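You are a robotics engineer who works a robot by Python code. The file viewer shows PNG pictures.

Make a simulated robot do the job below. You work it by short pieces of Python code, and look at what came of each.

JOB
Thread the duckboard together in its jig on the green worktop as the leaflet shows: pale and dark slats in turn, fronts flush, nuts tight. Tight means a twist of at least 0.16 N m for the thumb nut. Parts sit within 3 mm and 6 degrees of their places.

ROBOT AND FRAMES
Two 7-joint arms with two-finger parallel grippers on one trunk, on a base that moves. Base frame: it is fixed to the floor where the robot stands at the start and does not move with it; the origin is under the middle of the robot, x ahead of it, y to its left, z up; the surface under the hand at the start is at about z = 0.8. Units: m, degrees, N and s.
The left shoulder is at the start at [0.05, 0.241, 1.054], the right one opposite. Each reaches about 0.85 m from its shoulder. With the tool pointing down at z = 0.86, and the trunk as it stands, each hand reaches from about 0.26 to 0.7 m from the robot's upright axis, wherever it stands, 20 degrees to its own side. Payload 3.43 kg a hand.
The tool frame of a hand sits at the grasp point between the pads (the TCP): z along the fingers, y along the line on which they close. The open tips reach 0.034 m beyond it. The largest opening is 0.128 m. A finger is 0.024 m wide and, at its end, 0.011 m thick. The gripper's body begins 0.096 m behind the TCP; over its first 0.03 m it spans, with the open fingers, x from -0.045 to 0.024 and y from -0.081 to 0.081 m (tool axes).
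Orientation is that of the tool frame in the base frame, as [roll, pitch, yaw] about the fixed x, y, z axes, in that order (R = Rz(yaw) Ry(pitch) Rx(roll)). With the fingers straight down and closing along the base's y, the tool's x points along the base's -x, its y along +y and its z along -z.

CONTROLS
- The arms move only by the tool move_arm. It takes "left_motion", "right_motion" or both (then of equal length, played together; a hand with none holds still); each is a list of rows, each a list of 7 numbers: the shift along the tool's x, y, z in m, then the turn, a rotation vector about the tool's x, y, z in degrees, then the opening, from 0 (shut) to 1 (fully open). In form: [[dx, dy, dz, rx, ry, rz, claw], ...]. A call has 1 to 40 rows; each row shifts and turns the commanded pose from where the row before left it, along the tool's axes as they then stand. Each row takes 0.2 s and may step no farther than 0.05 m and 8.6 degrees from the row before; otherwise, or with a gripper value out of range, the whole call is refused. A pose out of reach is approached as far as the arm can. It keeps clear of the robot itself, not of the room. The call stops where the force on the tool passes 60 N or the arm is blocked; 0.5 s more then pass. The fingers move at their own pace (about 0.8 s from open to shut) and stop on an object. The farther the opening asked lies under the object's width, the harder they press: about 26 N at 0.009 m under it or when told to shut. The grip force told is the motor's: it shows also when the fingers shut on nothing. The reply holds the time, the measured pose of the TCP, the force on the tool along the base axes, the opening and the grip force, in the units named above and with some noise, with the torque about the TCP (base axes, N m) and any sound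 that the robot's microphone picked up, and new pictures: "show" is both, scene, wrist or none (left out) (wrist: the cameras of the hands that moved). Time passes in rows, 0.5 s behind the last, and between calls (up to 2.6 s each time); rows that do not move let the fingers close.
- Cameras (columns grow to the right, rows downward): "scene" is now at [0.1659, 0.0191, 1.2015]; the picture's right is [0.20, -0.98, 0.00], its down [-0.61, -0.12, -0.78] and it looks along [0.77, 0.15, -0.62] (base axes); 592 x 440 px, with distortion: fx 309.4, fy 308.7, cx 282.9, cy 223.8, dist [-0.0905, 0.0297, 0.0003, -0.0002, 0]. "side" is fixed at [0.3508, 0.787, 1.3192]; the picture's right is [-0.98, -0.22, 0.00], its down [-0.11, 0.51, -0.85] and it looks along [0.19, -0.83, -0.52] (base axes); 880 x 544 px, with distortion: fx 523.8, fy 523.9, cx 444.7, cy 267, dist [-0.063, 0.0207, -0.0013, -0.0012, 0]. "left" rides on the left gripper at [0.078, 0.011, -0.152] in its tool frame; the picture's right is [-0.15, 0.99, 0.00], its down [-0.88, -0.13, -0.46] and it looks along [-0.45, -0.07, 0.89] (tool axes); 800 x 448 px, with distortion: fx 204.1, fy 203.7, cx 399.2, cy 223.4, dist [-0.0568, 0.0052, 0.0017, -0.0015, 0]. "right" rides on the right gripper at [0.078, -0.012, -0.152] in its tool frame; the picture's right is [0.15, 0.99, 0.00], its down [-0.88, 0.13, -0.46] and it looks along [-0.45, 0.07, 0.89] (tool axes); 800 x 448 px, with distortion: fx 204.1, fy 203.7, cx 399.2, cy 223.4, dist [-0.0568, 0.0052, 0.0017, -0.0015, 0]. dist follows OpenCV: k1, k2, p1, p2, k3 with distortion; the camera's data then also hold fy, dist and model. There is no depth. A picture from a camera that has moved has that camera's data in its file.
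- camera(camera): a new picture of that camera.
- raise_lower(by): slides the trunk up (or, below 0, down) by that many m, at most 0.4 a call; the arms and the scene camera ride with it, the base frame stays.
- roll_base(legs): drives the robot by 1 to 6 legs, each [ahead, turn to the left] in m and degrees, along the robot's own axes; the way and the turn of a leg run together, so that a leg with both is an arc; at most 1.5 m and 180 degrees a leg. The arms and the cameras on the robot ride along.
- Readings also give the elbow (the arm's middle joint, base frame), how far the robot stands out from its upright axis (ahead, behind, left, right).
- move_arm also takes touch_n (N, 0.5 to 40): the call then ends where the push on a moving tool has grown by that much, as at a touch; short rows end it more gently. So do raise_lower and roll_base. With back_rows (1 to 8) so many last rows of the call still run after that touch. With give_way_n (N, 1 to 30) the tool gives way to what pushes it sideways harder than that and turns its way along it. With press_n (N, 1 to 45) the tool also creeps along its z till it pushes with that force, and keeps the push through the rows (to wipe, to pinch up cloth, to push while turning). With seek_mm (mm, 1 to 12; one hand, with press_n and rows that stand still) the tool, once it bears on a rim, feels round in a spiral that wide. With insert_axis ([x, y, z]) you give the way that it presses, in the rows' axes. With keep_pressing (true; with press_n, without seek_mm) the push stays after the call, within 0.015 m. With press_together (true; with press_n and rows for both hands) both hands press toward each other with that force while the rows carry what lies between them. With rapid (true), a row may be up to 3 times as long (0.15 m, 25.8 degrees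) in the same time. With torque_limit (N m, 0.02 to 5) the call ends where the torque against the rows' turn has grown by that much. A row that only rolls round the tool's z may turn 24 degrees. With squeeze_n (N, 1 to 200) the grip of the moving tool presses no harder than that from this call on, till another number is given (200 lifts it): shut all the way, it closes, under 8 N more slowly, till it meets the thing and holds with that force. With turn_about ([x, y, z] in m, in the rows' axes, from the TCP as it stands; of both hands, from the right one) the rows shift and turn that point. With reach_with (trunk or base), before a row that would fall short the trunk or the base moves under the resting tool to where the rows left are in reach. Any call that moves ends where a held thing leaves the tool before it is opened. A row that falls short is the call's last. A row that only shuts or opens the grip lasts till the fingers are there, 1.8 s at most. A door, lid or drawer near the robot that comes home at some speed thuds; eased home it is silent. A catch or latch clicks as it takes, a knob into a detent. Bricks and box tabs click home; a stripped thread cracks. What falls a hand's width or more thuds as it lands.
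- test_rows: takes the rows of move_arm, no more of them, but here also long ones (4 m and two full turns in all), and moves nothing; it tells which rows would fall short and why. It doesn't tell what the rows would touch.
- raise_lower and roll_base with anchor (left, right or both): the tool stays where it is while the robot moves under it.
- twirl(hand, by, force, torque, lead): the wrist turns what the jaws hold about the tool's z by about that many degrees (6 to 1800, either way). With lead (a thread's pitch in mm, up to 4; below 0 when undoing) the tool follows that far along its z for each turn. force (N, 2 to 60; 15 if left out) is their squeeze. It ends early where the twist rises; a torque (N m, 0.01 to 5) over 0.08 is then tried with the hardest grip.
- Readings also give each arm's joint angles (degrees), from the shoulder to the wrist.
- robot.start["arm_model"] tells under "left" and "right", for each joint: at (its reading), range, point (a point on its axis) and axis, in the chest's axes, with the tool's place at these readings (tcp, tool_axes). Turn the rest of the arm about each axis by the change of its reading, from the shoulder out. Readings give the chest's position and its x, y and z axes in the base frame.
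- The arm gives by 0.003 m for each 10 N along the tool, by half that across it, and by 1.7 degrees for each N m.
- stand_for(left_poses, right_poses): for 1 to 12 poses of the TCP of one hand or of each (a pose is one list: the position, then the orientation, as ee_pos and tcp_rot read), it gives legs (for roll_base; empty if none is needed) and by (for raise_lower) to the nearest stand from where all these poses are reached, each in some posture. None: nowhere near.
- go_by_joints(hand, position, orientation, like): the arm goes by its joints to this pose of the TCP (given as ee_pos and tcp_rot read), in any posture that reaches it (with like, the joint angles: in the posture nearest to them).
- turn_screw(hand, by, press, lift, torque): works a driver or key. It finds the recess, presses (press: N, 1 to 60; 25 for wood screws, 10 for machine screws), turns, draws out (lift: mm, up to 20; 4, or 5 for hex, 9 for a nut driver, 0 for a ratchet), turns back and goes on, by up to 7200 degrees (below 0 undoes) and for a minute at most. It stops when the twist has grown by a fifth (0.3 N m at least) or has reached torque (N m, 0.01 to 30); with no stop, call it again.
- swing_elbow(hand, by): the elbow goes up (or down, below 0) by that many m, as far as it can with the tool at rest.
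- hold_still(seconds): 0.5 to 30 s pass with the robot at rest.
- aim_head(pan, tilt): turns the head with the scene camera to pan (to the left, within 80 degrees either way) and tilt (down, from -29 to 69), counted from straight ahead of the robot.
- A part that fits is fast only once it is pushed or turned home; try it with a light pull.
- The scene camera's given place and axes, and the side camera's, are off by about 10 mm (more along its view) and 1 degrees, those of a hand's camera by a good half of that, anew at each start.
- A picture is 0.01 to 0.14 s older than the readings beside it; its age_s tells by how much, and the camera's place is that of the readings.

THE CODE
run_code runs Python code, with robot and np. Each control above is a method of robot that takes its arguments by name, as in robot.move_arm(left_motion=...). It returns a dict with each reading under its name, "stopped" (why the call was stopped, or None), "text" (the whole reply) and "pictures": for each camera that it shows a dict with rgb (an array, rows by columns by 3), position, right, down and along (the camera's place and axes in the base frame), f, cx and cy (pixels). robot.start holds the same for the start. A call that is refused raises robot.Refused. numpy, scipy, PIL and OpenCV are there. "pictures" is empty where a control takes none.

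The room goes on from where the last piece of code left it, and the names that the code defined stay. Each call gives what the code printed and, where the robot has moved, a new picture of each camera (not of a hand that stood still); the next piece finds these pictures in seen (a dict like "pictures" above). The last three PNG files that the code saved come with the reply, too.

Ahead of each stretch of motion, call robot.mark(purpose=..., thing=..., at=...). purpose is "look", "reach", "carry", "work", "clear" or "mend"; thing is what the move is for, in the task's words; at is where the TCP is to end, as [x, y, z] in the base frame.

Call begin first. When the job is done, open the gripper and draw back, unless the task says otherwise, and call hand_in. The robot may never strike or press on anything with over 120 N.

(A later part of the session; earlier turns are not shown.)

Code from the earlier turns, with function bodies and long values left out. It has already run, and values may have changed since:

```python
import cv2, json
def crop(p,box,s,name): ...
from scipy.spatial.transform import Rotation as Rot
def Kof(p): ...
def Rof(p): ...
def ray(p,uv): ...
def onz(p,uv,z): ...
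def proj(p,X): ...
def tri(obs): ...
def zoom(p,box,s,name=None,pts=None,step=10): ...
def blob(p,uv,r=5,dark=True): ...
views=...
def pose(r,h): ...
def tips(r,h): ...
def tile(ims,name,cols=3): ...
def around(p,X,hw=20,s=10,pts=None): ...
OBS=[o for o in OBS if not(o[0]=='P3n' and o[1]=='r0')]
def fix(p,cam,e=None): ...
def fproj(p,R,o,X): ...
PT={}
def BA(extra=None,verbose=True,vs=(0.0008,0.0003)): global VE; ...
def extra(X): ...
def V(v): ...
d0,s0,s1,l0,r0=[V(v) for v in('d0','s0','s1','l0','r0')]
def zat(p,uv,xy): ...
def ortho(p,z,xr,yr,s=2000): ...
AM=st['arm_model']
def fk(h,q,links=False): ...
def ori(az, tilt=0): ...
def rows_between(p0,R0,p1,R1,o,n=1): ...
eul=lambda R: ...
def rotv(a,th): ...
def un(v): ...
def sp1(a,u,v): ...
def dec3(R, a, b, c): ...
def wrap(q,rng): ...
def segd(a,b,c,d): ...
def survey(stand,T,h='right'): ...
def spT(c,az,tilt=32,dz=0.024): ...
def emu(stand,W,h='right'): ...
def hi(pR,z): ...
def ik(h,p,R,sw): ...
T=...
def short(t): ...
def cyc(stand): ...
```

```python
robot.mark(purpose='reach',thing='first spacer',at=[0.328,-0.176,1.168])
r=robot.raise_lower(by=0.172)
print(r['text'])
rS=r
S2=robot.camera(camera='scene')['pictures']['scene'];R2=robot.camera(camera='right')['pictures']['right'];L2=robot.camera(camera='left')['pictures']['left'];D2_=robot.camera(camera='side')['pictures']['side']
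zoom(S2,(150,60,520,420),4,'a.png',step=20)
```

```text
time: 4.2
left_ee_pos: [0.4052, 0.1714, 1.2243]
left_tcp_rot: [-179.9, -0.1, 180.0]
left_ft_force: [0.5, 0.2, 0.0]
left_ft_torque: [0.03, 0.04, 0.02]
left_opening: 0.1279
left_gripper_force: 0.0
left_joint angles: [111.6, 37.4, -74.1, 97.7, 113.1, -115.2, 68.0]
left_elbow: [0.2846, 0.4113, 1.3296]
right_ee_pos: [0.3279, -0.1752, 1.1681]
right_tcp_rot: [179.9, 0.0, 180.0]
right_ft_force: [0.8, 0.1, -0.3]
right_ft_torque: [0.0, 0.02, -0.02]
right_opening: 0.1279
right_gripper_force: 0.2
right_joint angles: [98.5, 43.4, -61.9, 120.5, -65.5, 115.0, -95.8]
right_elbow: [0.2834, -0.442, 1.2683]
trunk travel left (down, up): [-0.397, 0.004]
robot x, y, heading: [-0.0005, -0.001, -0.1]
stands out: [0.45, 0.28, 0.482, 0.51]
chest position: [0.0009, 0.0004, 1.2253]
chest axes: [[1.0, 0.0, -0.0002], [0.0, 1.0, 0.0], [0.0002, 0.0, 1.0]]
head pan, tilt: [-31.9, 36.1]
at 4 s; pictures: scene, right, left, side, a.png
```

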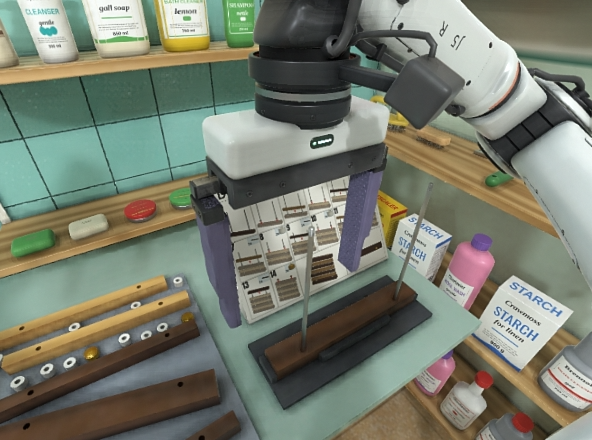

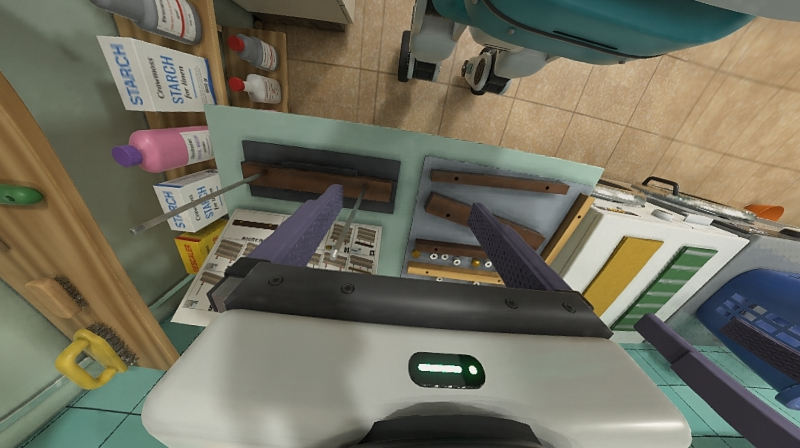

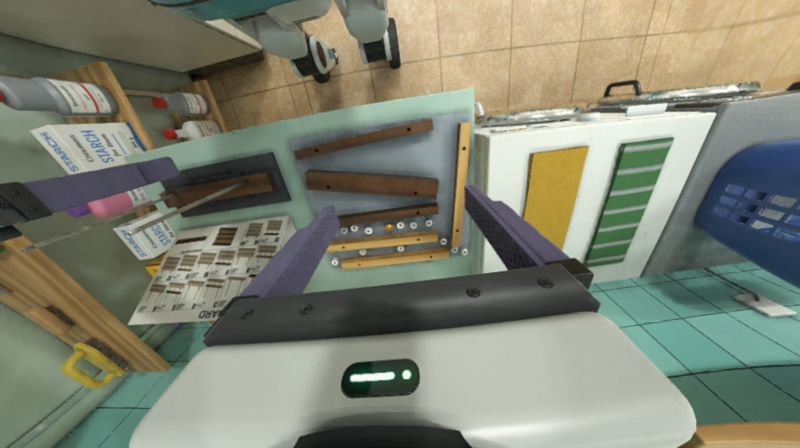

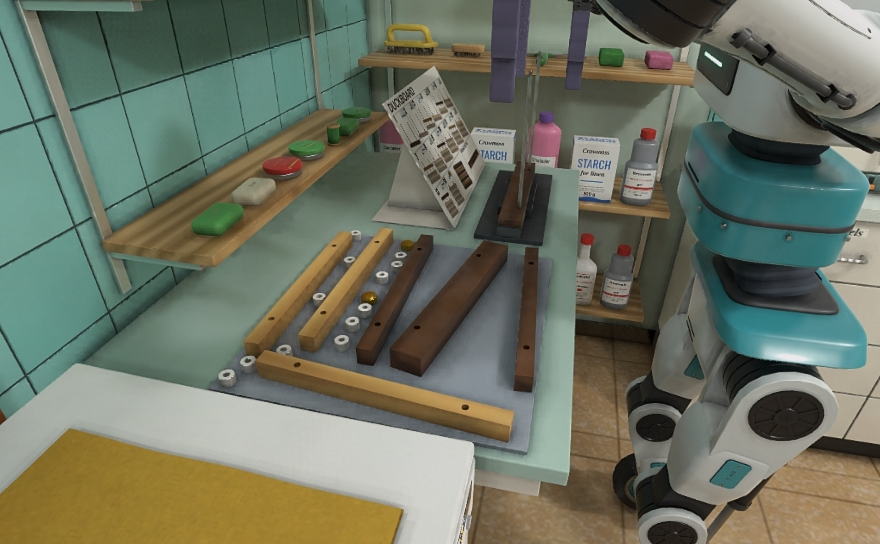

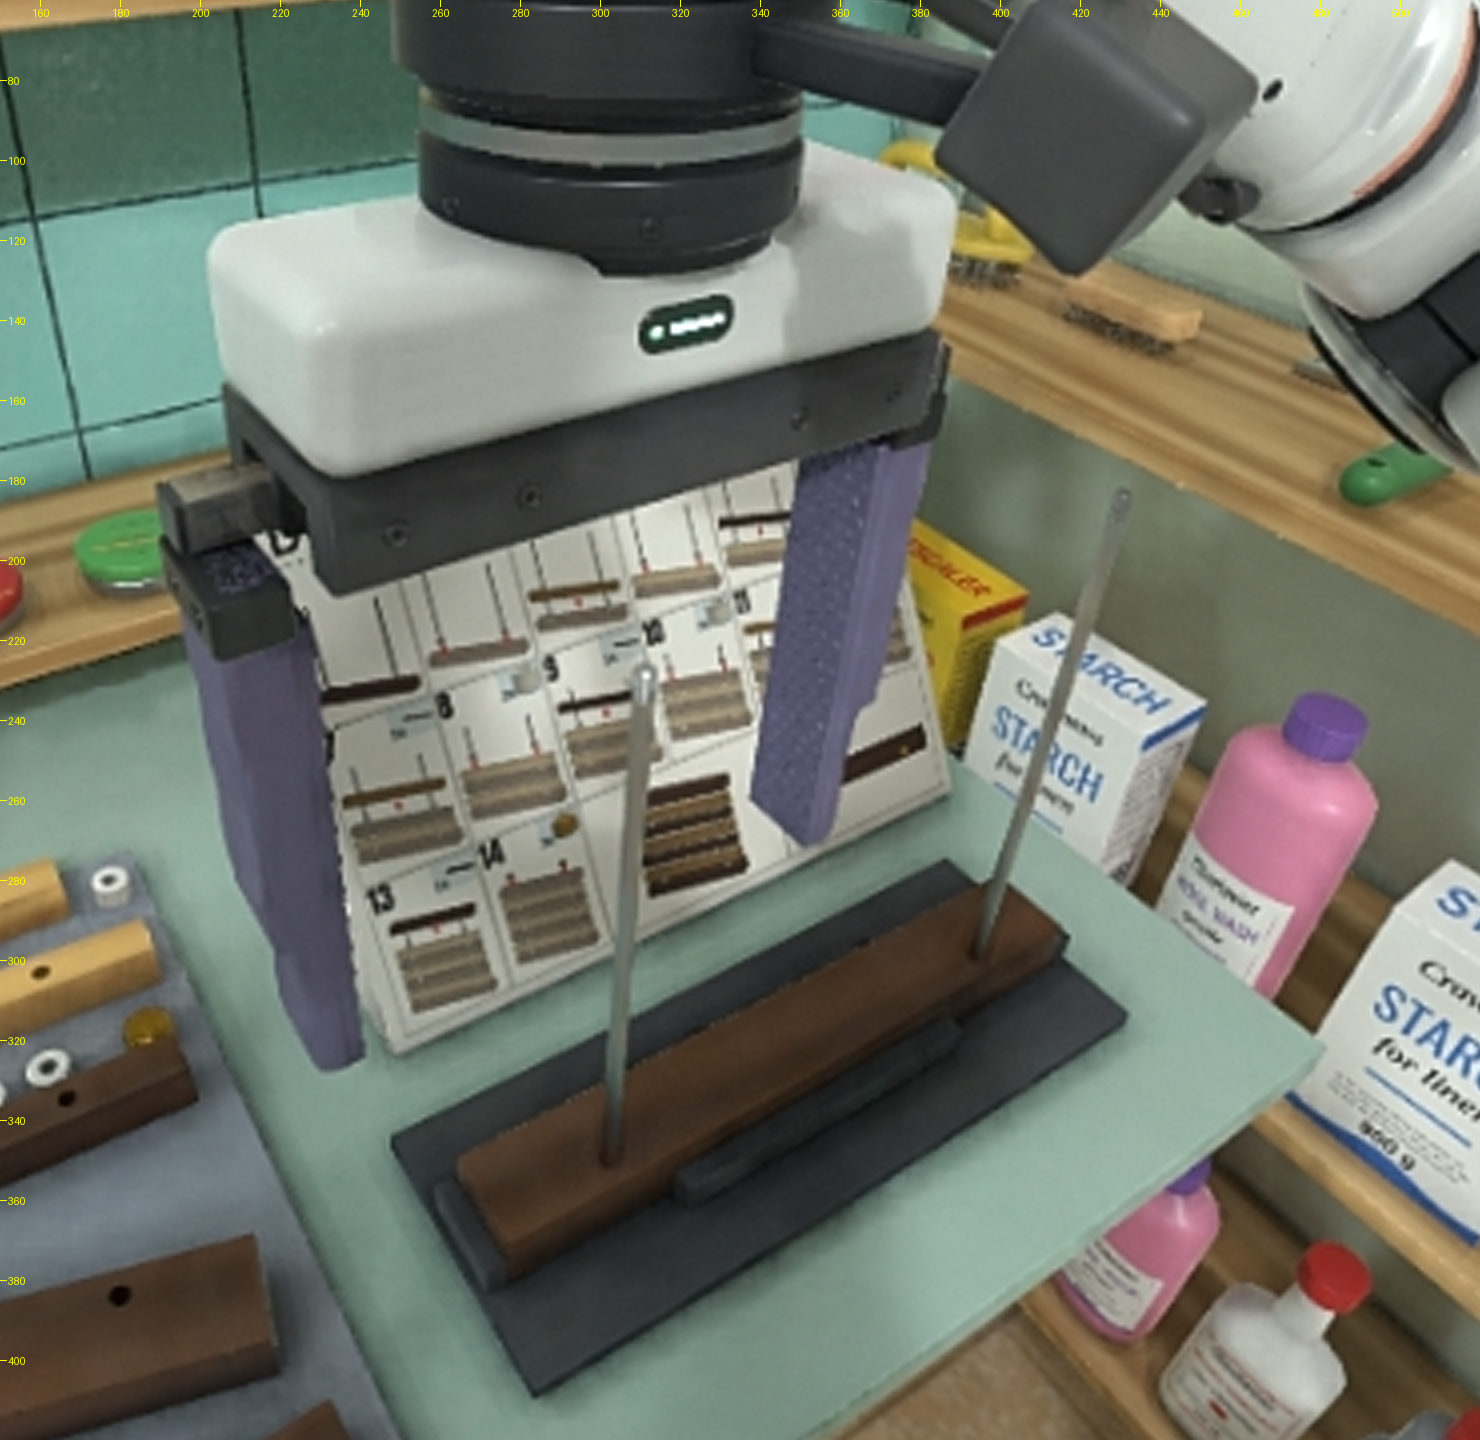

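```python
HOLES=['D1a','D1b','D2a','D2b','P1a','P1b','P2a','P2b','P3n','P3f','Wa','Wb']
SPS=[a+str(i) for a in 'AB' for i in range(1,7)]
gone=set()
def addview(v,cam,p,names=None,show=None,tol=2.0):
    global OBS
    views[v]=(cam,p);OBS=[o for o in OBS if o[1]!=v];q=fix(p,cam);g=p['rgb'].astype(float).mean(2);got=[]
    for n in (names or HOLES+SPS):
        if n in gone or n[:2] in gone: continue
        c=(PT[n]-q['position'])@Rof(q)
        if c[2]<0.05 or np.hypot(*c[:2])/c[2]>2: continue
        uv=proj(q,PT[n]);rp=q['f']*0.0045/c[2];r=int(np.clip(np.ceil(rp+1.3),3,12))
        if not(r+4<uv[0]<g.shape[1]-r-4 and r+4<uv[1]<g.shape[0]-r-4): continue
        if n in SPS and rp<1.9: continue
        try: b=blob(p,uv,r)
        except Exception: continue
        if not np.all(np.isfinite(b)) or np.hypot(*(b-uv))>tol: continue
        # ring test
        ang=np.linspace(0,2*np.pi,12,endpoint=False);ring=proj(q,PT[n]+0.0075*np.c_[np.cos(ang),np.sin(ang),0*ang])+(b-uv)
        gv=cv2.remap(g.astype(np.float32),ring[:,0].astype(np.float32)[None],ring[:,1].astype(np.float32)[None],cv2.INTER_LINEAR)[0];c0=g[int(round(b[1])),int(round(b[0]))]
        if gv.min()-c0<0.45*(np.median(gv)-c0) or np.median(gv)-c0<15: continue
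        if n in SPS and np.median(gv)<140: continue
        OBS.append((n,v,b,0.25 if n in HOLES else 0.5));got.append((n,(b-uv).round(1)))
    print(v,[(n,list(map(float,e))) for n,e in got])
addview('s2','scene',S2);addview('r2','right',R2);addview('l2','left',L2);views['d2']=('side',D2_)
top=[np.r_[PT[n][:2],1.117] for n in('R1b','R2b')]
ims=[around(fix(p,c),t,hw=15,s=12) for t in top for p,c in((S2,'scene'),(R2,'right'),(L2,'left'),(D2_,'side'))]
ims+=[around(fix(p,c),PT[t],hw=15,s=12) for t in('R1b','R2b') for p,c in((S2,'scene'),(R2,'right'),(L2,'left'),(D2_,'side'))]
tile(ims,'a.png',4)
for uv,ys in[((786,413),(0.18,0.2)),((723,380),(0.18,0.13)),((675,440),(0.13,0.1)),((640,515),(0.16,0.13)),((693,250),(-0.18,)),((722,340),(0.18,)),((680,180),(0,))]:
    d=ray(d0,uv);print(uv,[(d0['position']+d*(y-d0['position'][1])/d[1]).round(3) for y in ys])
print('handle',tri([(s0,(98,410)),(fix(L2,'left'),(480,103))]))
```

```text
s2 [('D2a', [-0.2, -0.2]), ('D2b', [-0.3, -0.1]), ('P1a', [-0.3, -0.2]), ('P1b', [-0.2, -0.1]), ('P2a', [-0.0, -0.2]), ('P2b', [-0.0, -0.2]), ('Wa', [-0.2, -0.0]), ('Wb', [-0.2, -0.1]), ('A4', [-0.9, -0.5]), ('B1', [-0.3, -0.2]), ('B2', [-0.4, -0.1]), ('B3', [-0.5, 0.2]), ('B4', [-0.2, 0.1]), ('B6', [-0.2, -0.0])]
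r2 [('D1a', [0.3, 0.5]), ('D1b', [0.3, 0.3]), ('D2b', [0.1, 0.5]), ('P1a', [0.2, 0.6]), ('P1b', [-0.1, 0.6]), ('P3n', [0.5, 0.4]), ('Wb', [0.1, 0.5])]
l2 [('D1a', [0.5, -0.6]), ('D1b', [0.4, -0.6]), ('D2a', [0.5, -0.2]), ('P1a', [0.5, -0.4]), ('P1b', [0.4, -0.4]), ('P2a', [0.3, -0.3]), ('P2b', [0.6, -0.2]), ('P3n', [0.6, -0.6]), ('P3f', [0.4, -0.4]), ('Wa', [0.4, -0.5]), ('Wb', [0.4, -0.4])]
(786, 413) [array([-0.032,  0.18 ,  0.763]), array([-0.019,  0.2  ,  0.781])]
(723, 380) [array([0.069, 0.18 , 0.808]), array([0.047, 0.13 , 0.767])]
(675, 440) [array([0.084, 0.13 , 0.621]), array([0.072, 0.1  , 0.589])]
(640, 515) [array([0.107, 0.16 , 0.444]), array([0.096, 0.13 , 0.403])]
(693, 250) [array([ 0.052, -0.18 ,  0.826])]
(722, 340) [array([0.09 , 0.18 , 0.878])]
(680, 180) [array([0.154, 0.   , 1.033])]
handle (array([0.3229, 0.5138, 0.4114]), [array([-8.4,  3.7]), array([-3.1,  3.9])])
at 4 s; pictures: a.png
```

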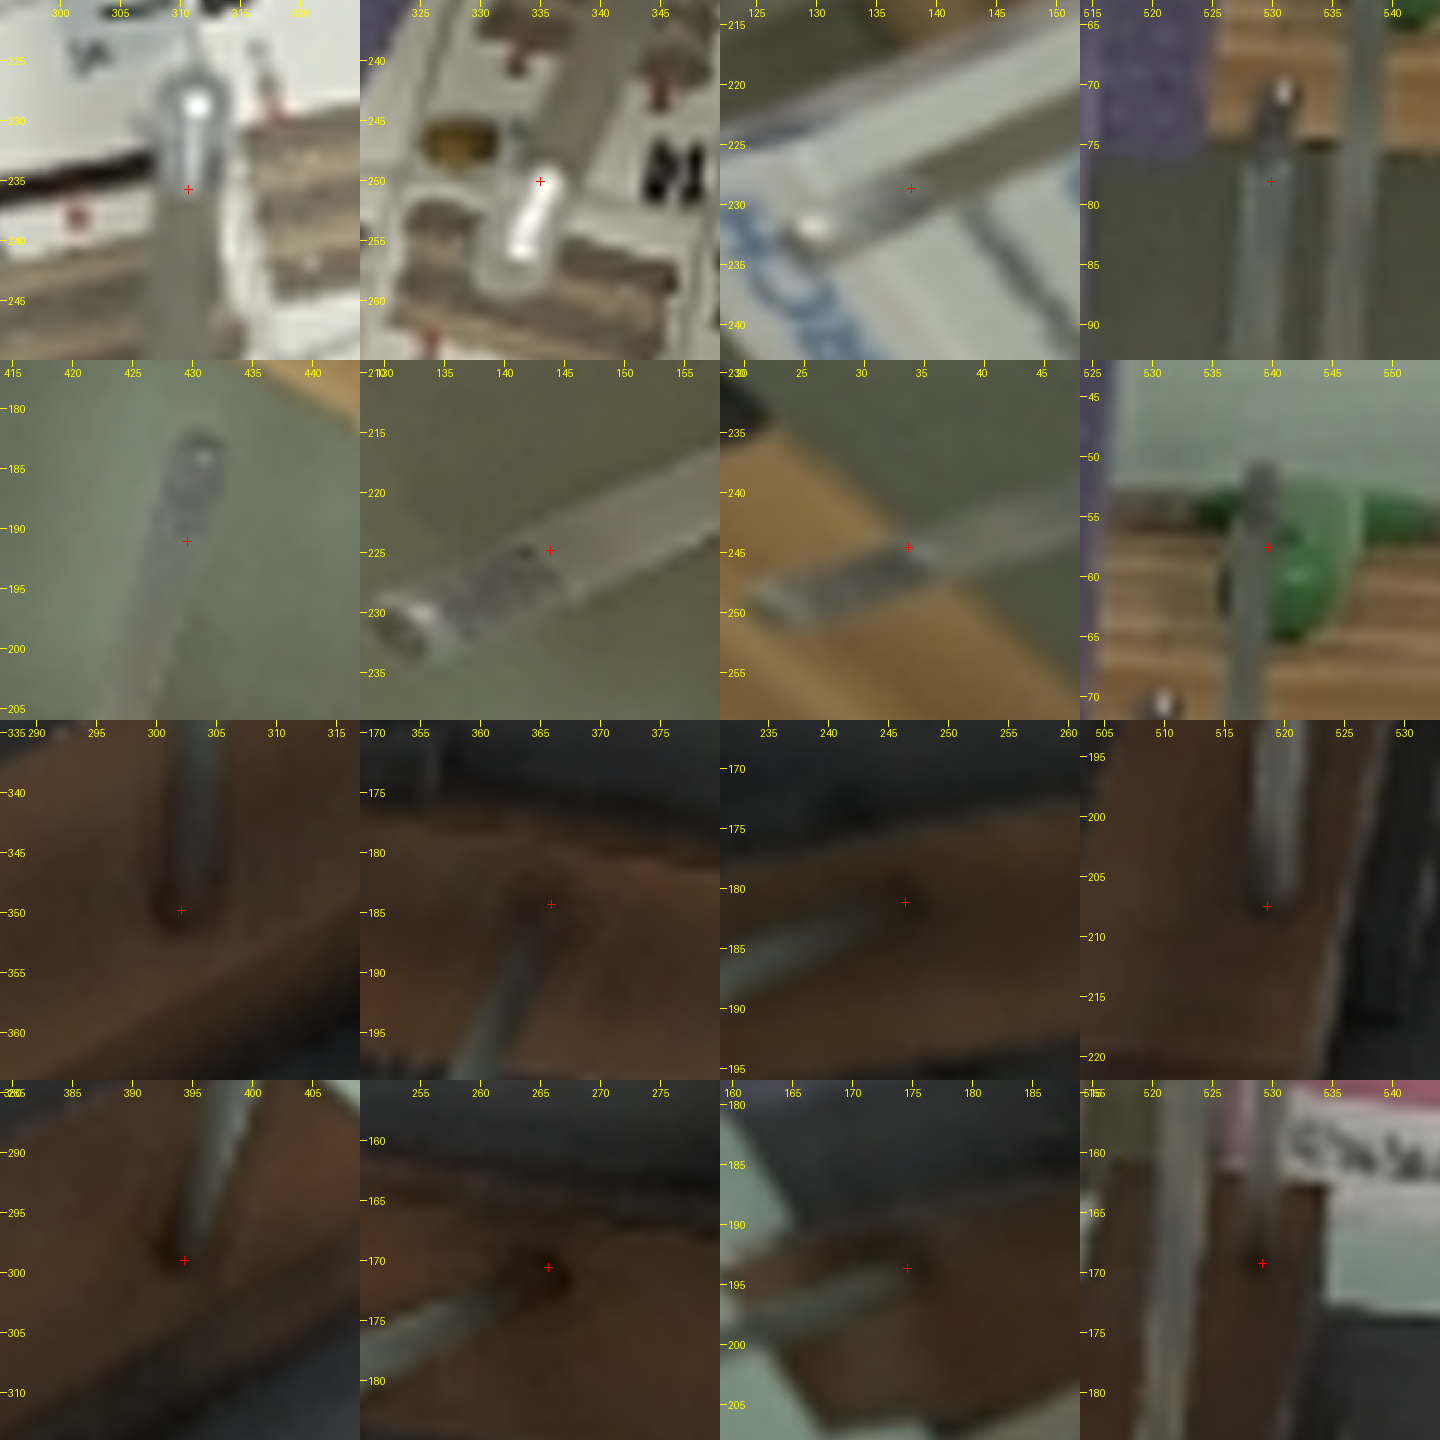

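```python
for n,d in{'R1t':{'s2':(311.2,227.8),'r2':(332.7,257.6),'l2':(128.5,233),'d0':(530.6,70.3)},'R2t':{'s2':(430.8,183.3),'r2':(131.5,231.7),'l2':(21.5,249.7),'d0':(539.2,51)}}.items():
    for v,uv in d.items(): OBS.append((n,v,np.array(uv),0.5))
BA(extra)
for n in('R1b','R1t','R2b','R2t','B4','B1','P1a'): print(n,PT[n])
robot.mark(purpose='reach',thing='first spacer',at=[0.406,0.0,1.168])
rr=0.105
r=robot.roll_base(legs=[[0,90],[0.149,0],[float(rr*np.radians(104)),-104]])
print(r['text'])
```

```text
scene [-0.08 -0.52 -0.63] [3.  6.3 4. ] sd [0.08 0.09 0.06] [0.6 0.7 0.6]
side [-0.03  0.46 -0.34] [ 1.8  1.6 -9.9] sd [0.07 0.1  0.07] [1.5 1.3 1.6]
left [-0.33 -0.47  0.3 ] [ 3.9  1.5 -0.4] sd [0.1  0.1  0.08] [0.7 0.7 0.7]
right [-0.77 -0.28  0.79] [-6.9  0.8 -1.4] sd [0.1  0.08 0.07] [0.6 0.7 0.8]
pad [0.0115 0.034 ] rms 0.51
d0 30 rms 0.12 [-0.  0. -0.] [ 0.  0. -0.] []
l0 16 rms 0.17 [0.03 0.03 0.  ] [ 0.2 -0.1 -0.1] []
l2 13 rms 0.1 [-0.03 -0.04  0.  ] [-0.2  0.1  0.1] []
r0 5 rms 0.26 [-0.03  0.02  0.02] [ 0.   0.1 -0.1] []
r2 9 rms 0.11 [ 0.02 -0.02 -0.02] [-0.1 -0.1  0.1] []
s0 20 rms 0.12 [ 0.01 -0.   -0.  ] [-0.  -0.1 -0. ] []
s1 12 rms 0.24 [-0.01 -0.01  0.02] [-0.   0.1  0.1] [('R2b', array([-1.1, -0.2]))]
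s2 16 rms 0.16 [-0.    0.01 -0.02] [ 0.  -0.  -0.1] []
R1b [ 0.407  -0.2526  0.8453]
R1t [ 0.4065 -0.2516  1.1319]
R2b [ 0.4025 -0.4927  0.8453]
R2t [ 0.404  -0.4929  1.1316]
B4 [0.6243 0.0375 0.8207]
B1 [0.6257 0.2274 0.8207]
P1a [0.6704 0.1885 0.836 ]
time: 14.0
left_ee_pos: [0.5724, 0.3041, 1.2263]
left_tcp_rot: [-179.9, 0.0, 164.1]
left_ft_force: [1.1, -0.1, 1.6]
left_ft_torque: [-0.01, -0.01, 0.01]
left_opening: 0.1279
left_gripper_force: 0.1
left_joint angles: [111.7, 37.4, -74.0, 97.7, 113.1, -115.3, 68.0]
left_elbow: [0.5249, 0.5691, 1.3252]
right_ee_pos: [0.4036, -0.0101, 1.1705]
right_tcp_rot: [179.8, 0.1, 164.0]
right_ft_force: [0.2, -0.1, 0.5]
right_ft_torque: [0.05, 0.0, -0.04]
right_opening: 0.1279
right_gripper_force: 0.1
right_joint angles: [98.5, 43.4, -61.8, 120.4, -65.5, 115.1, -95.9]
right_elbow: [0.2852, -0.2524, 1.2688]
trunk travel left (down, up): [-0.397, 0.004]
robot x, y, heading: [0.1326, 0.2467, -16.1]
stands out: [0.45, 0.28, 0.482, 0.51]
chest position: [0.1339, 0.2479, 1.2255]
chest axes: [[0.9617, -0.2742, -0.0003], [0.2742, 0.9617, 0.0001], [0.0003, -0.0002, 1.0]]
head pan, tilt: [-31.9, 36.1]
cut short: leg 3
at 14 s; pictures: scene, right, left, side
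```

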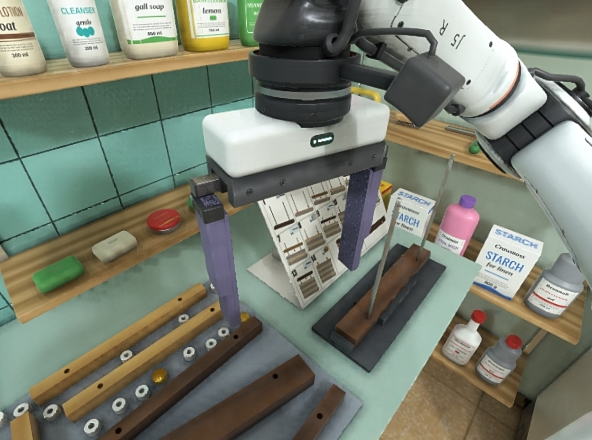

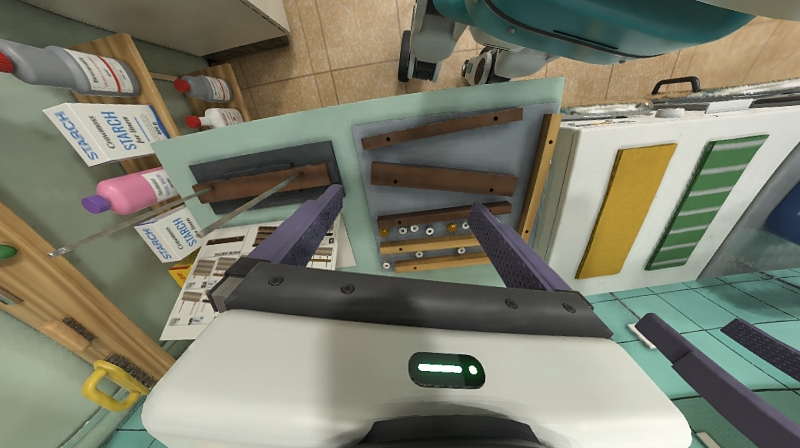

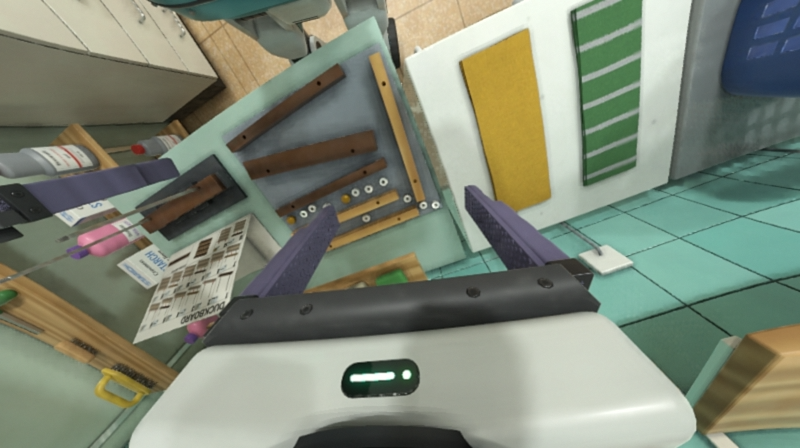

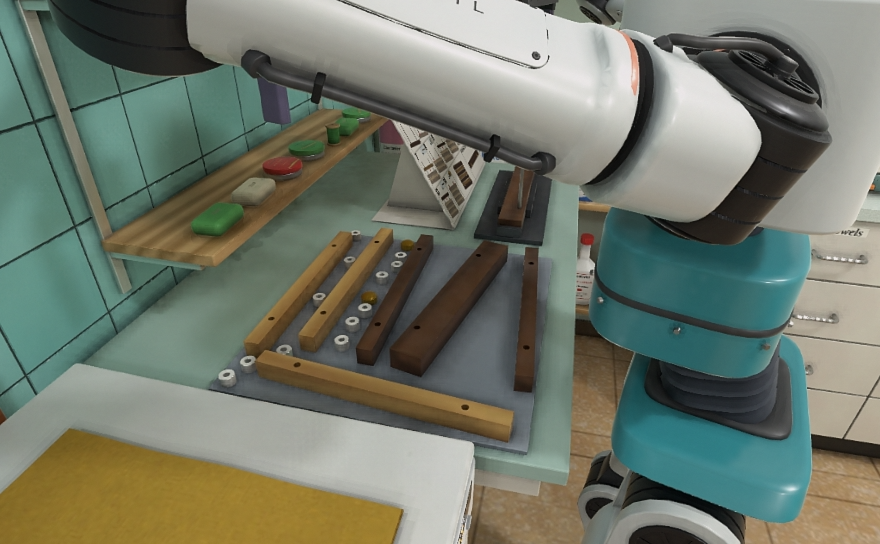

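```python
print(r['stopped'],r.get('cut short'),r.get('sound'))
rB=r
addview('s3','scene',seen['scene'],tol=3);addview('r3','right',seen['right'],tol=3);addview('l3','left',seen['left'],tol=3)
ims=[around(fix(seen[c],c),PT[t],hw=15,s=12) for t in('R1t','R2t') for c in('scene','right','left')]
tile(ims,'a.png',3)
```

```text
None leg 3 None
s3 [('D1b', [0.0, 0.2]), ('D2a', [0.0, 0.1]), ('D2b', [0.1, 0.0]), ('P1a', [0.0, 0.1]), ('P1b', [-0.1, -0.0]), ('P2a', [0.1, -0.1]), ('P2b', [0.2, -0.0]), ('Wb', [0.2, 0.0]), ('A2', [0.4, 0.6]), ('A3', [-0.2, 0.2]), ('A4', [0.6, -0.2]), ('A5', [0.2, 1.1]), ('B1', [0.0, -0.0]), ('B2', [0.2, -0.0]), ('B3', [-0.0, -0.1]), ('B4', [0.0, -0.1]), ('B5', [0.2, 0.1]), ('B6', [0.1, 0.1])]
r3 [('D1a', [0.1, 0.2]), ('D1b', [0.4, -0.1]), ('D2b', [-0.1, 0.1]), ('P1b', [-0.4, 0.2]), ('P2b', [-0.2, 0.3]), ('P3n', [0.1, 0.3]), ('P3f', [0.1, 0.4]), ('Wa', [0.0, 0.2]), ('Wb', [-0.2, 0.2])]
l3 [('D1a', [0.8, 0.3]), ('D1b', [0.7, 0.1]), ('D2a', [0.4, 0.1]), ('D2b', [0.2, -0.0]), ('P1a', [0.2, -0.1]), ('P2a', [-0.0, 0.0]), ('P3n', [0.6, 0.6]), ('P3f', [0.3, 0.3]), ('Wa', [0.3, 0.4]), ('Wb', [0.5, -0.1])]
at 14 s; pictures: a.png
```

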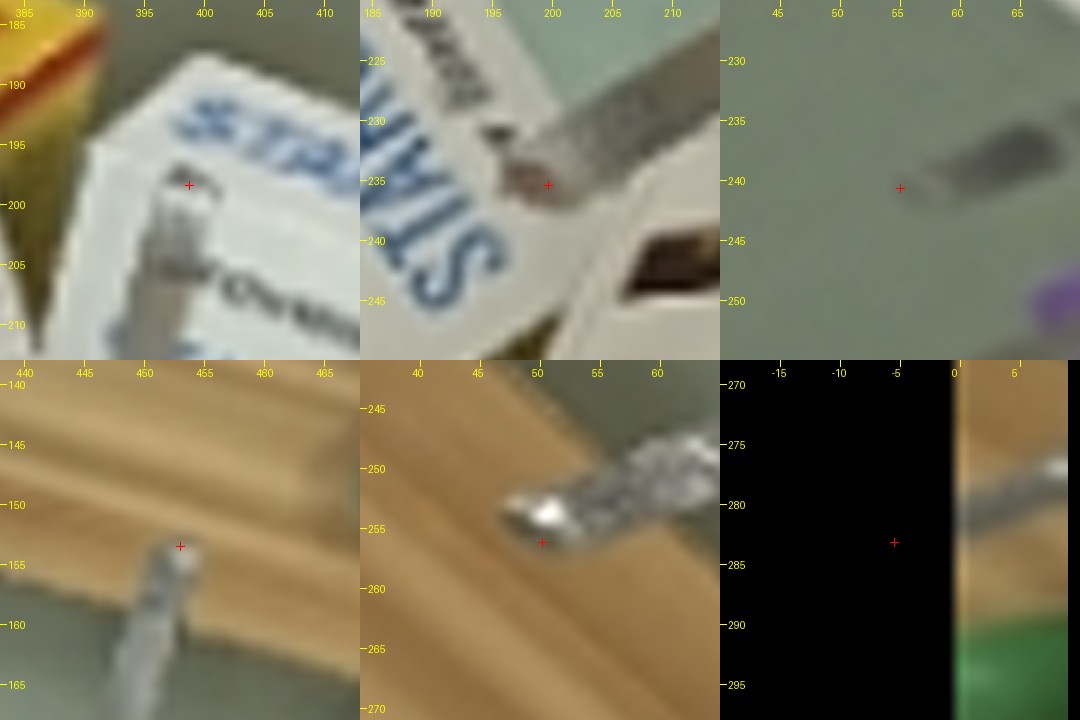

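```python
from scipy.spatial.transform import Slerp
cur=rB
def plan(h,W,v=0.042,w=7.5,rad=0.05,n=None,start=None,ease=3):
    # W: list of (p,R,opening); smooth path through the waypoints -> list of poses
    p0,R0=pose(cur,h) if start is None else start
    P=[p0]+[np.array(x[0],float) for x in W];Rs=Rot.from_matrix([R0]+[x[1] for x in W]);O=[OP[h]]+[x[2] for x in W];m=len(W)
    sl=Slerp(np.arange(m+1),Rs);U=np.linspace(0,m,200*m+1)
    X=np.c_[[np.interp(U,np.arange(m+1),np.array(P)[:,k]) for k in range(3)]].T
    for i in range(1,m):
        ri=W[i-1][3] if len(W[i-1])>3 else rad
        la,lb=np.linalg.norm(P[i]-P[i-1]),np.linalg.norm(P[i+1]-P[i])
        if min(la,lb,ri)<1e-5: continue
        a,b=min(0.5,ri/la),min(0.5,ri/lb);A=P[i]+(P[i-1]-P[i])*a;B=P[i]+(P[i+1]-P[i])*b
        k=(U>=i-a)&(U<=i+b);t=np.where(U[k]<i,0.5*(U[k]-i+a)/a,0.5+0.5*(U[k]-i)/b)[:,None]
        X[k]=(1-t)**2*A+2*t*(1-t)*P[i]+t*t*B
    RR=sl(U);dth=np.degrees((RR[:-1].inv()*RR[1:]).magnitude());ds=np.linalg.norm(np.diff(X,axis=0),axis=1)
    C=np.r_[0,np.cumsum(np.maximum(ds/v,dth/w)+1e-9)]
    prof=lambda N:np.minimum(1,np.minimum(np.arange(1,N+1),np.arange(N,0,-1))/ease)
    N=1
    while prof(N).sum()<C[-1]: N+=1
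    if n: N=max(N,n)
    u=np.interp(np.cumsum(prof(N))/prof(N).sum()*C[-1],C,U);u[-1]=m
    return (p0,R0),[(np.array([np.interp(x,U,X[:,k]) for k in range(3)]),sl(x).as_matrix(),float(np.interp(x,np.arange(m+1),O))) for x in u]
def torows(pl):
    (p,R),L=pl;rows=[]
    for q,Q,o in L:
        rows.append([float(x) for x in np.r_[R.T@(q-p),np.degrees(Rot.from_matrix(R.T@Q).as_rotvec()),o]]);p,R=q,Q
    return rows
OP={'left':1.0,'right':1.0}
def swivel(r,h='right'):
    p,R=pose(r,h);Rc=np.array(r['chest axes']).T;S=np.array(r['chest position'])+Rc@AM[h]['point'][1];W=p-0.236*R[:,2];E=np.array(r[h+'_elbow'])
    return S,E,W,np.degrees(sp1(un(W-S),np.array([0,0,1.]),E-S))
def rep(r,h='right',tgt=None):
    p,R=pose(r,h);S,E,W,sw=swivel(r,h)
    s='t%.1f %s p%s F%s T%s open %.4f grip %.0f q%s E%s sw %.0f'%(r['time'],r['stopped'],p,r[h+'_ft_force'],r[h+'_ft_torque'],r[h+'_opening'],r[h+'_gripper_force'],np.round(r[h+'_joint angles']).astype(int),E.round(3),sw)
    if tgt is not None: s+=' err mm %s deg %s'%(((p-tgt[0])*1000).round(1),np.degrees(Rot.from_matrix(R@tgt[1].T).as_rotvec()).round(2))
    known=('time','left_','right_','trunk travel','robot x','stands','chest','head pan')
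    ex=[l for l in r['text'].split('\n') if not l.startswith(known)]
    print(s,ex if ex else '')
def go(W,h='right',test=True,show='none',hold=0,kw={},**k):
    global cur
    rows=torows(plan(h,W,**k));rows+=[[0,0,0,0,0,0,rows[-1][6]]]*hold
    assert len(rows)<=40,len(rows)
    if test:
        t=robot.test_rows(**{h+'_motion':rows})['text']
        if not t.startswith('every'): raise RuntimeError(t)
    cur=robot.move_arm(**{h+'_motion':rows},show=show,**kw);OP[h]=rows[-1][6];rep(cur,h,W[-1]);return cur
BA(extra,verbose=False)
ZM=0.8068
def spgrasp(n,az,tilt,clear=0.002):
    R=ori(az,tilt);f=np.array([np.cos(np.radians(az)),np.sin(np.radians(az)),0])
    s=0.0045 if tilt>10 else 0.012
    corner=np.r_[PT[n][:2],ZM+clear]-s*f
    return corner-R@np.array([0.012,0,0.034]),R
g=spgrasp('B4',0,32);print(g)
WL=[((0.5,0.60,1.02),ori(-16),0.7,0.12),((0.23,0.72,0.93),ori(-16),0.4,0.12),((0.15,0.66,0.66),ori(-16),0.3)]
WR=[(g[0]+[-0.03,0,0.075],g[1],0.3)]
pl=plan('left',WL);print(len(pl[1]))
print(robot.test_rows(left_motion=torows(pl),right_motion=torows(plan('right',WR,n=len(pl[1]))))['text'])
```

```text
(array([0.612 , 0.0374, 0.844 ]), array([[-0.848 ,  0.    ,  0.5299],
       [ 0.    ,  1.    ,  0.    ],
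       [-0.5299,  0.    , -0.848 ]]))
25
left hand would fall short: row 14, 15, 16, 17 (row 14: joint 2, 4 at its end (1 is at the shoulder); short by 0.01 m and 0.0 degrees; another posture of the arm reaches the last pose; with reach_with the robot looks for a place from which the rows are in reach)
at 14 s; pictures: scene, side
```

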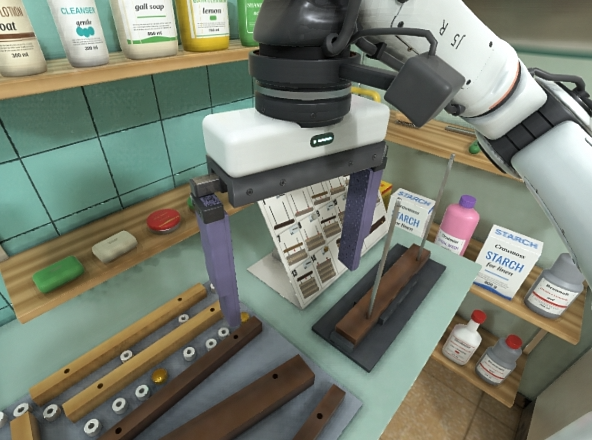

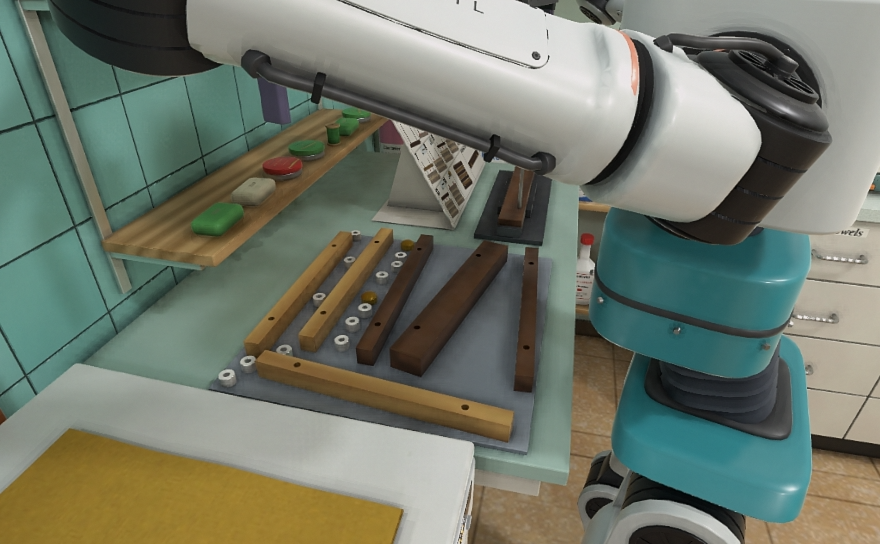

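```python
for WL in([((0.53,0.66,1.02),ori(10),0.7,0.15),((0.24,0.86,0.93),ori(30),0.4,0.12),((0.17,0.70,0.60),ori(30),0.3)],
          [((0.53,0.66,1.00),ori(10),0.7,0.15),((0.24,0.84,0.90),ori(30),0.4,0.1),((0.18,0.74,0.68),ori(30),0.3)],
          [((0.53,0.66,1.00),ori(10),0.7,0.15),((0.17,0.86,0.90),ori(40),0.3)]):
    pl=plan('left',WL);print(len(pl[1]),robot.test_rows(left_motion=torows(pl),right_motion=torows(plan('right',WR,n=len(pl[1]))))['text'])
```

```text
29 every row is in reach
26 every row is in reach
22 every row is in reach
at 14 s; pictures: scene, side
```

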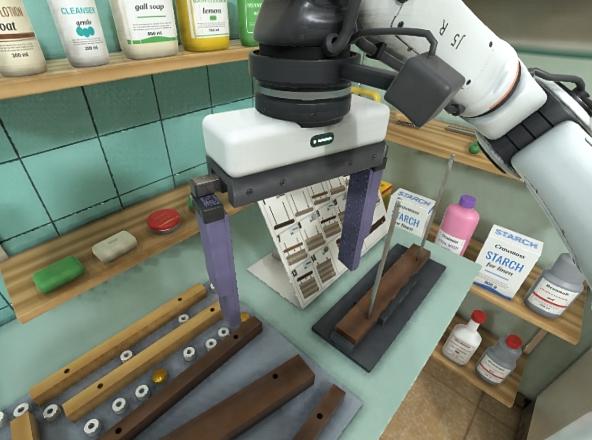

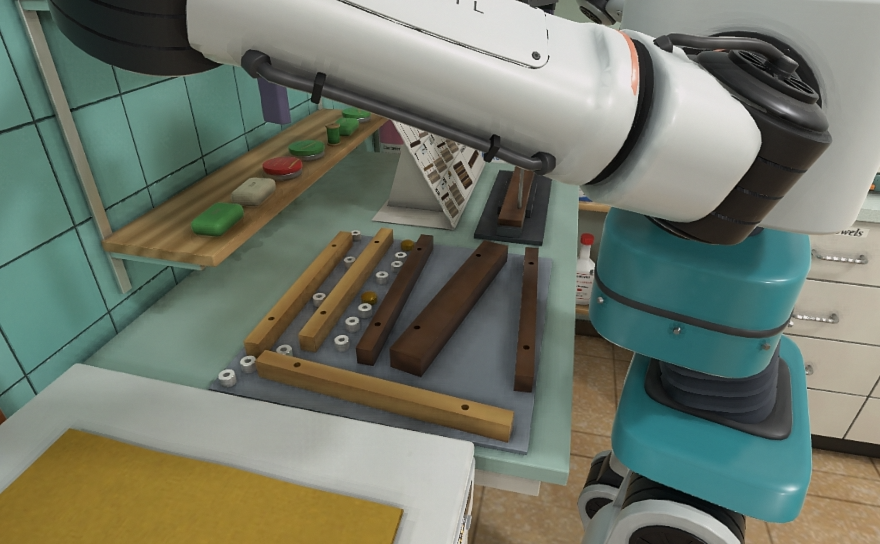

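```python
RODS=[(PT['R1b'],PT['R1t']),(PT['R2b'],PT['R2t'])]
def elbowcheck(L,sws=(50,70,90,110,130)):
    Rc=np.array(cur['chest axes']).T;o=np.array(cur['chest position']);S=o+Rc@AM['right']['point'][1];out={}
    for sw in sws:
        m=1
        for p,R,_ in L:
            b=ik('right',Rc.T@(p-o),Rc.T@R,sw)
            if b is None or b[0]<-2: continue
            E=o+Rc@b[2];W=o+Rc@b[3];m=min(m,min(min(segd(S,E,*r),segd(E,W,*r)) for r in RODS))
        out[sw]=round(m,3)
    return out
WL=[((0.53,0.66,1.00),ori(10),1.0,0.15),((0.24,0.84,0.90),ori(30),1.0,0.1),((0.18,0.74,0.68),ori(30),1.0)]
WR=[(g[0]+[-0.005,0,0.055],g[1],0.245)]
pl=plan('left',WL);pr=plan('right',WR,n=len(pl[1]));ec=elbowcheck(pr[1]);print(ec)
assert min(ec.values())>0.085
robot.mark(purpose='reach',thing='first spacer',at=list(WR[0][0]))
cur=robot.move_arm(left_motion=torows(pl),right_motion=torows(pr));OP['right']=0.245
rep(cur,'right',WR[0]);rep(cur,'left',WL[-1])
```

```text
{50: np.float64(0.188), 70: np.float64(0.126), 90: np.float64(0.089), 110: np.float64(0.1), 130: np.float64(0.121)}
t20.4 None p[0.607  0.0373 0.8975] F[-0.7, -0.1, 0.4] T[0.02, 0.0, 0.0] open 0.0358 grip 0 q[  76   33  -98  109 -137   67 -108] E[ 0.329 -0.214  1.157] sw 90 err mm [ 0.  -0.1 -1.5] deg [-0.08  0.1   0.05] ["left joints allow a turn about the tool's z of: [190.0, -160.0]", "right joints allow a turn about the tool's z of: [320.0, -100.0]"]
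t20.4 None p[0.1805 0.7396 0.678 ] F[-0.2, 0.0, -0.5] T[0.0, 0.0, 0.0] open 0.1279 grip 0 q[  22   82 -142  101  121   34   17] E[0.341 0.76  1.17 ] sw 46 err mm [ 0.5 -0.4 -2. ] deg [ 0.14 -0.04 -0.2 ] ["left joints allow a turn about the tool's z of: [190.0, -160.0]", "right joints allow a turn about the tool's z of: [320.0, -100.0]"]
at 20 s; pictures: scene, right, left, side
```

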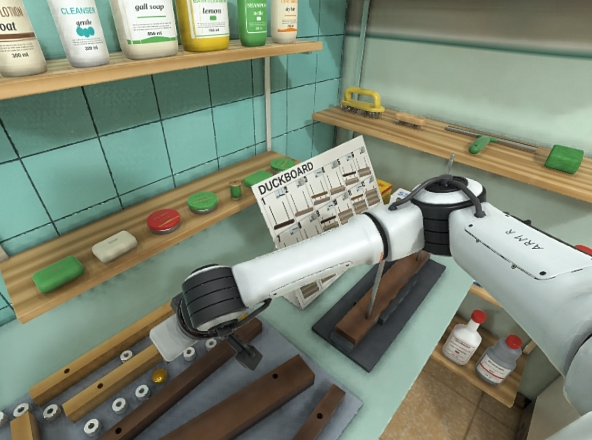

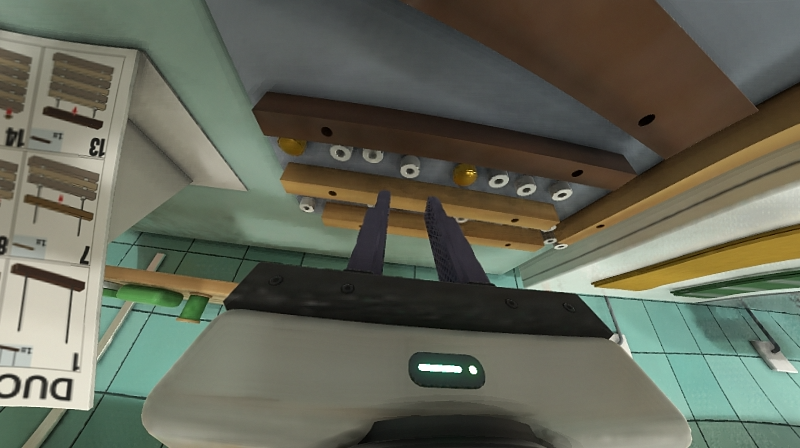

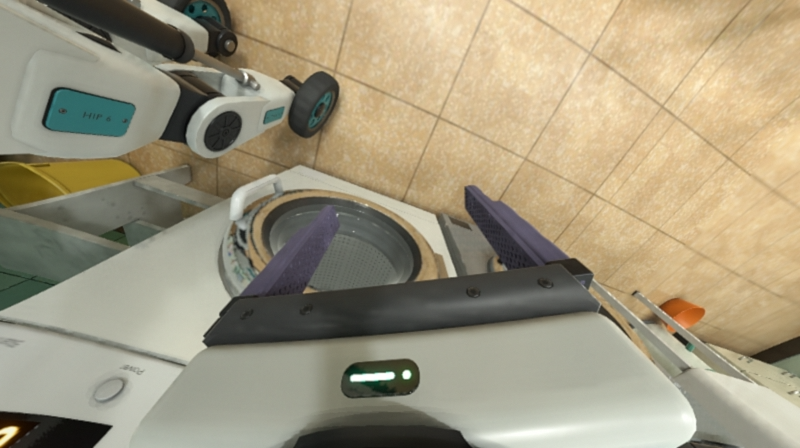

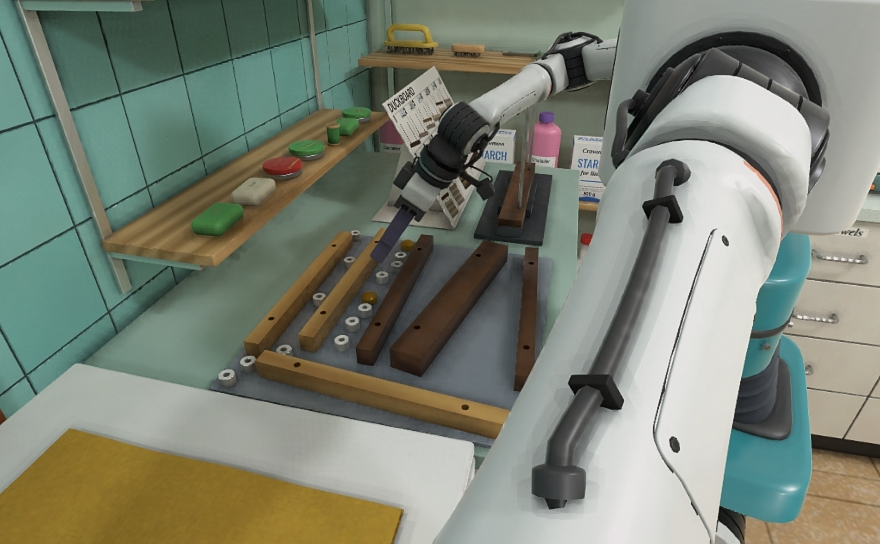

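```python
c=robot.camera(camera='right');print({k:v for k,v in c.items() if k not in('pictures','text')})
addview('r4','right',c['pictures']['right'],tol=3)
BA(extra)
print(PT['B4'],PT['B1'])
q=V('r4')
def circ(c,r,n=24): a=np.linspace(0,2*np.pi,n,endpoint=False);return np.array(c)+r*np.c_[np.cos(a),np.sin(a),0*a]
pts=np.concatenate([np.r_[circ(PT[n],0.0105,8),circ(PT[n],0.004,4)] for n in('B4','B5','B6','B3')]+[tips(cur,'right')])
zoom(q,(320,130,520,230),7.5,'a.png',pts=proj(q,pts))
```

```text
{'stopped': None, 'taken': ''}
r4 [('D2a', [0.7, 1.4]), ('D2b', [0.8, 0.7]), ('P1a', [0.2, 1.3]), ('P1b', [0.3, 0.6]), ('P3f', [0.2, 1.3]), ('Wa', [1.7, 1.5]), ('B2', [0.3, 0.2]), ('B3', [0.2, 1.1]), ('B4', [0.3, 1.0])]
scene [-0.09 -0.53 -0.62] [3.1 6.  3.7] sd [0.06 0.07 0.05] [0.6 0.7 0.5]
side [-0.03  0.48 -0.35] [  1.7   1.4 -10.2] sd [0.07 0.08 0.06] [1.3 1.2 1.1]
left [-0.27 -0.46  0.27] [ 3.6  1.9 -1.1] sd [0.08 0.08 0.07] [0.6 0.6 0.7]
right [-0.78 -0.2   0.72] [-7.4  0.5 -1.2] sd [0.07 0.06 0.06] [0.4 0.6 0.5]
pad [0.0115 0.0337] rms 0.5
d0 30 rms 0.14 [-0.  0. -0.] [ 0.  0. -0.] []
l0 16 rms 0.17 [0.02 0.05 0.02] [ 0.3 -0.1 -0. ] []
l2 13 rms 0.13 [-0.05 -0.02  0.02] [-0.1  0.1  0.2] []
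l3 10 rms 0.14 [ 0.02 -0.03 -0.04] [-0.1 -0.  -0.2] []
r0 5 rms 0.36 [-0.05  0.02  0.06] [ 0.1  0.3 -0.1] [('R2b', array([-0.8, -0.7]))]
r2 9 rms 0.1 [ 0.   -0.03  0.01] [-0.1  0.   0. ] []
r3 9 rms 0.13 [ 0.01  0.01 -0.01] [ 0. -0.  0.] []
r4 9 rms 0.21 [ 0.03  0.   -0.06] [-0.1 -0.3  0. ] []
s0 20 rms 0.12 [ 0.01 -0.01  0.  ] [-0.  -0.1 -0. ] []
s1 12 rms 0.27 [-0.01 -0.    0.02] [-0.   0.1  0.1] [('R2b', array([-1.2, -0.3]))]
s2 16 rms 0.18 [-0.    0.01 -0.02] [ 0. -0. -0.] []
s3 18 rms 0.16 [ 0. -0. -0.] [ 0. -0.  0.] []
[0.6243 0.0375 0.821 ] [0.6256 0.2275 0.821 ]
at 20 s; pictures: a.png
```

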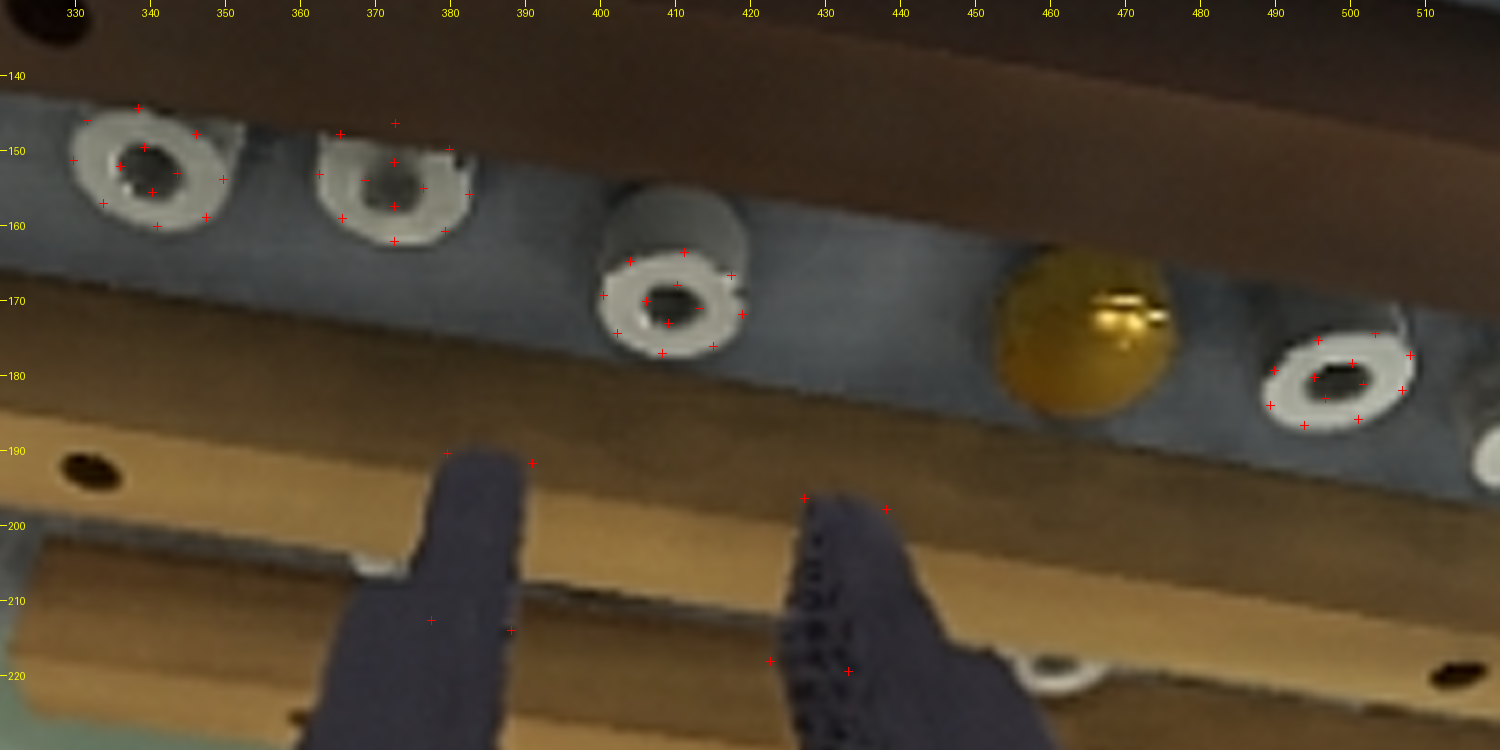

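```python
g=spgrasp('B4',0,32)
robot.mark(purpose='reach',thing='first spacer',at=list(g[0]))
OP['right']=0.21
go([(g[0],g[1],0.21)],v=0.005,kw=dict(touch_n=5),ease=1)
```

```text
t22.9 None p[0.6114 0.0371 0.8434] F[0.8, 0.4, 0.2] T[0.03, -0.01, 0.01] open 0.0267 grip 0 q[  71   31 -100  102 -143   62 -108] E[ 0.327 -0.204  1.128] sw 91 err mm [-0.6 -0.4 -0.6] deg [-0.08  0.1   0.05] ["right joints allow a turn about the tool's z of: [320.0, -100.0]"]
at 23 s; pictures: scene, right, side
```

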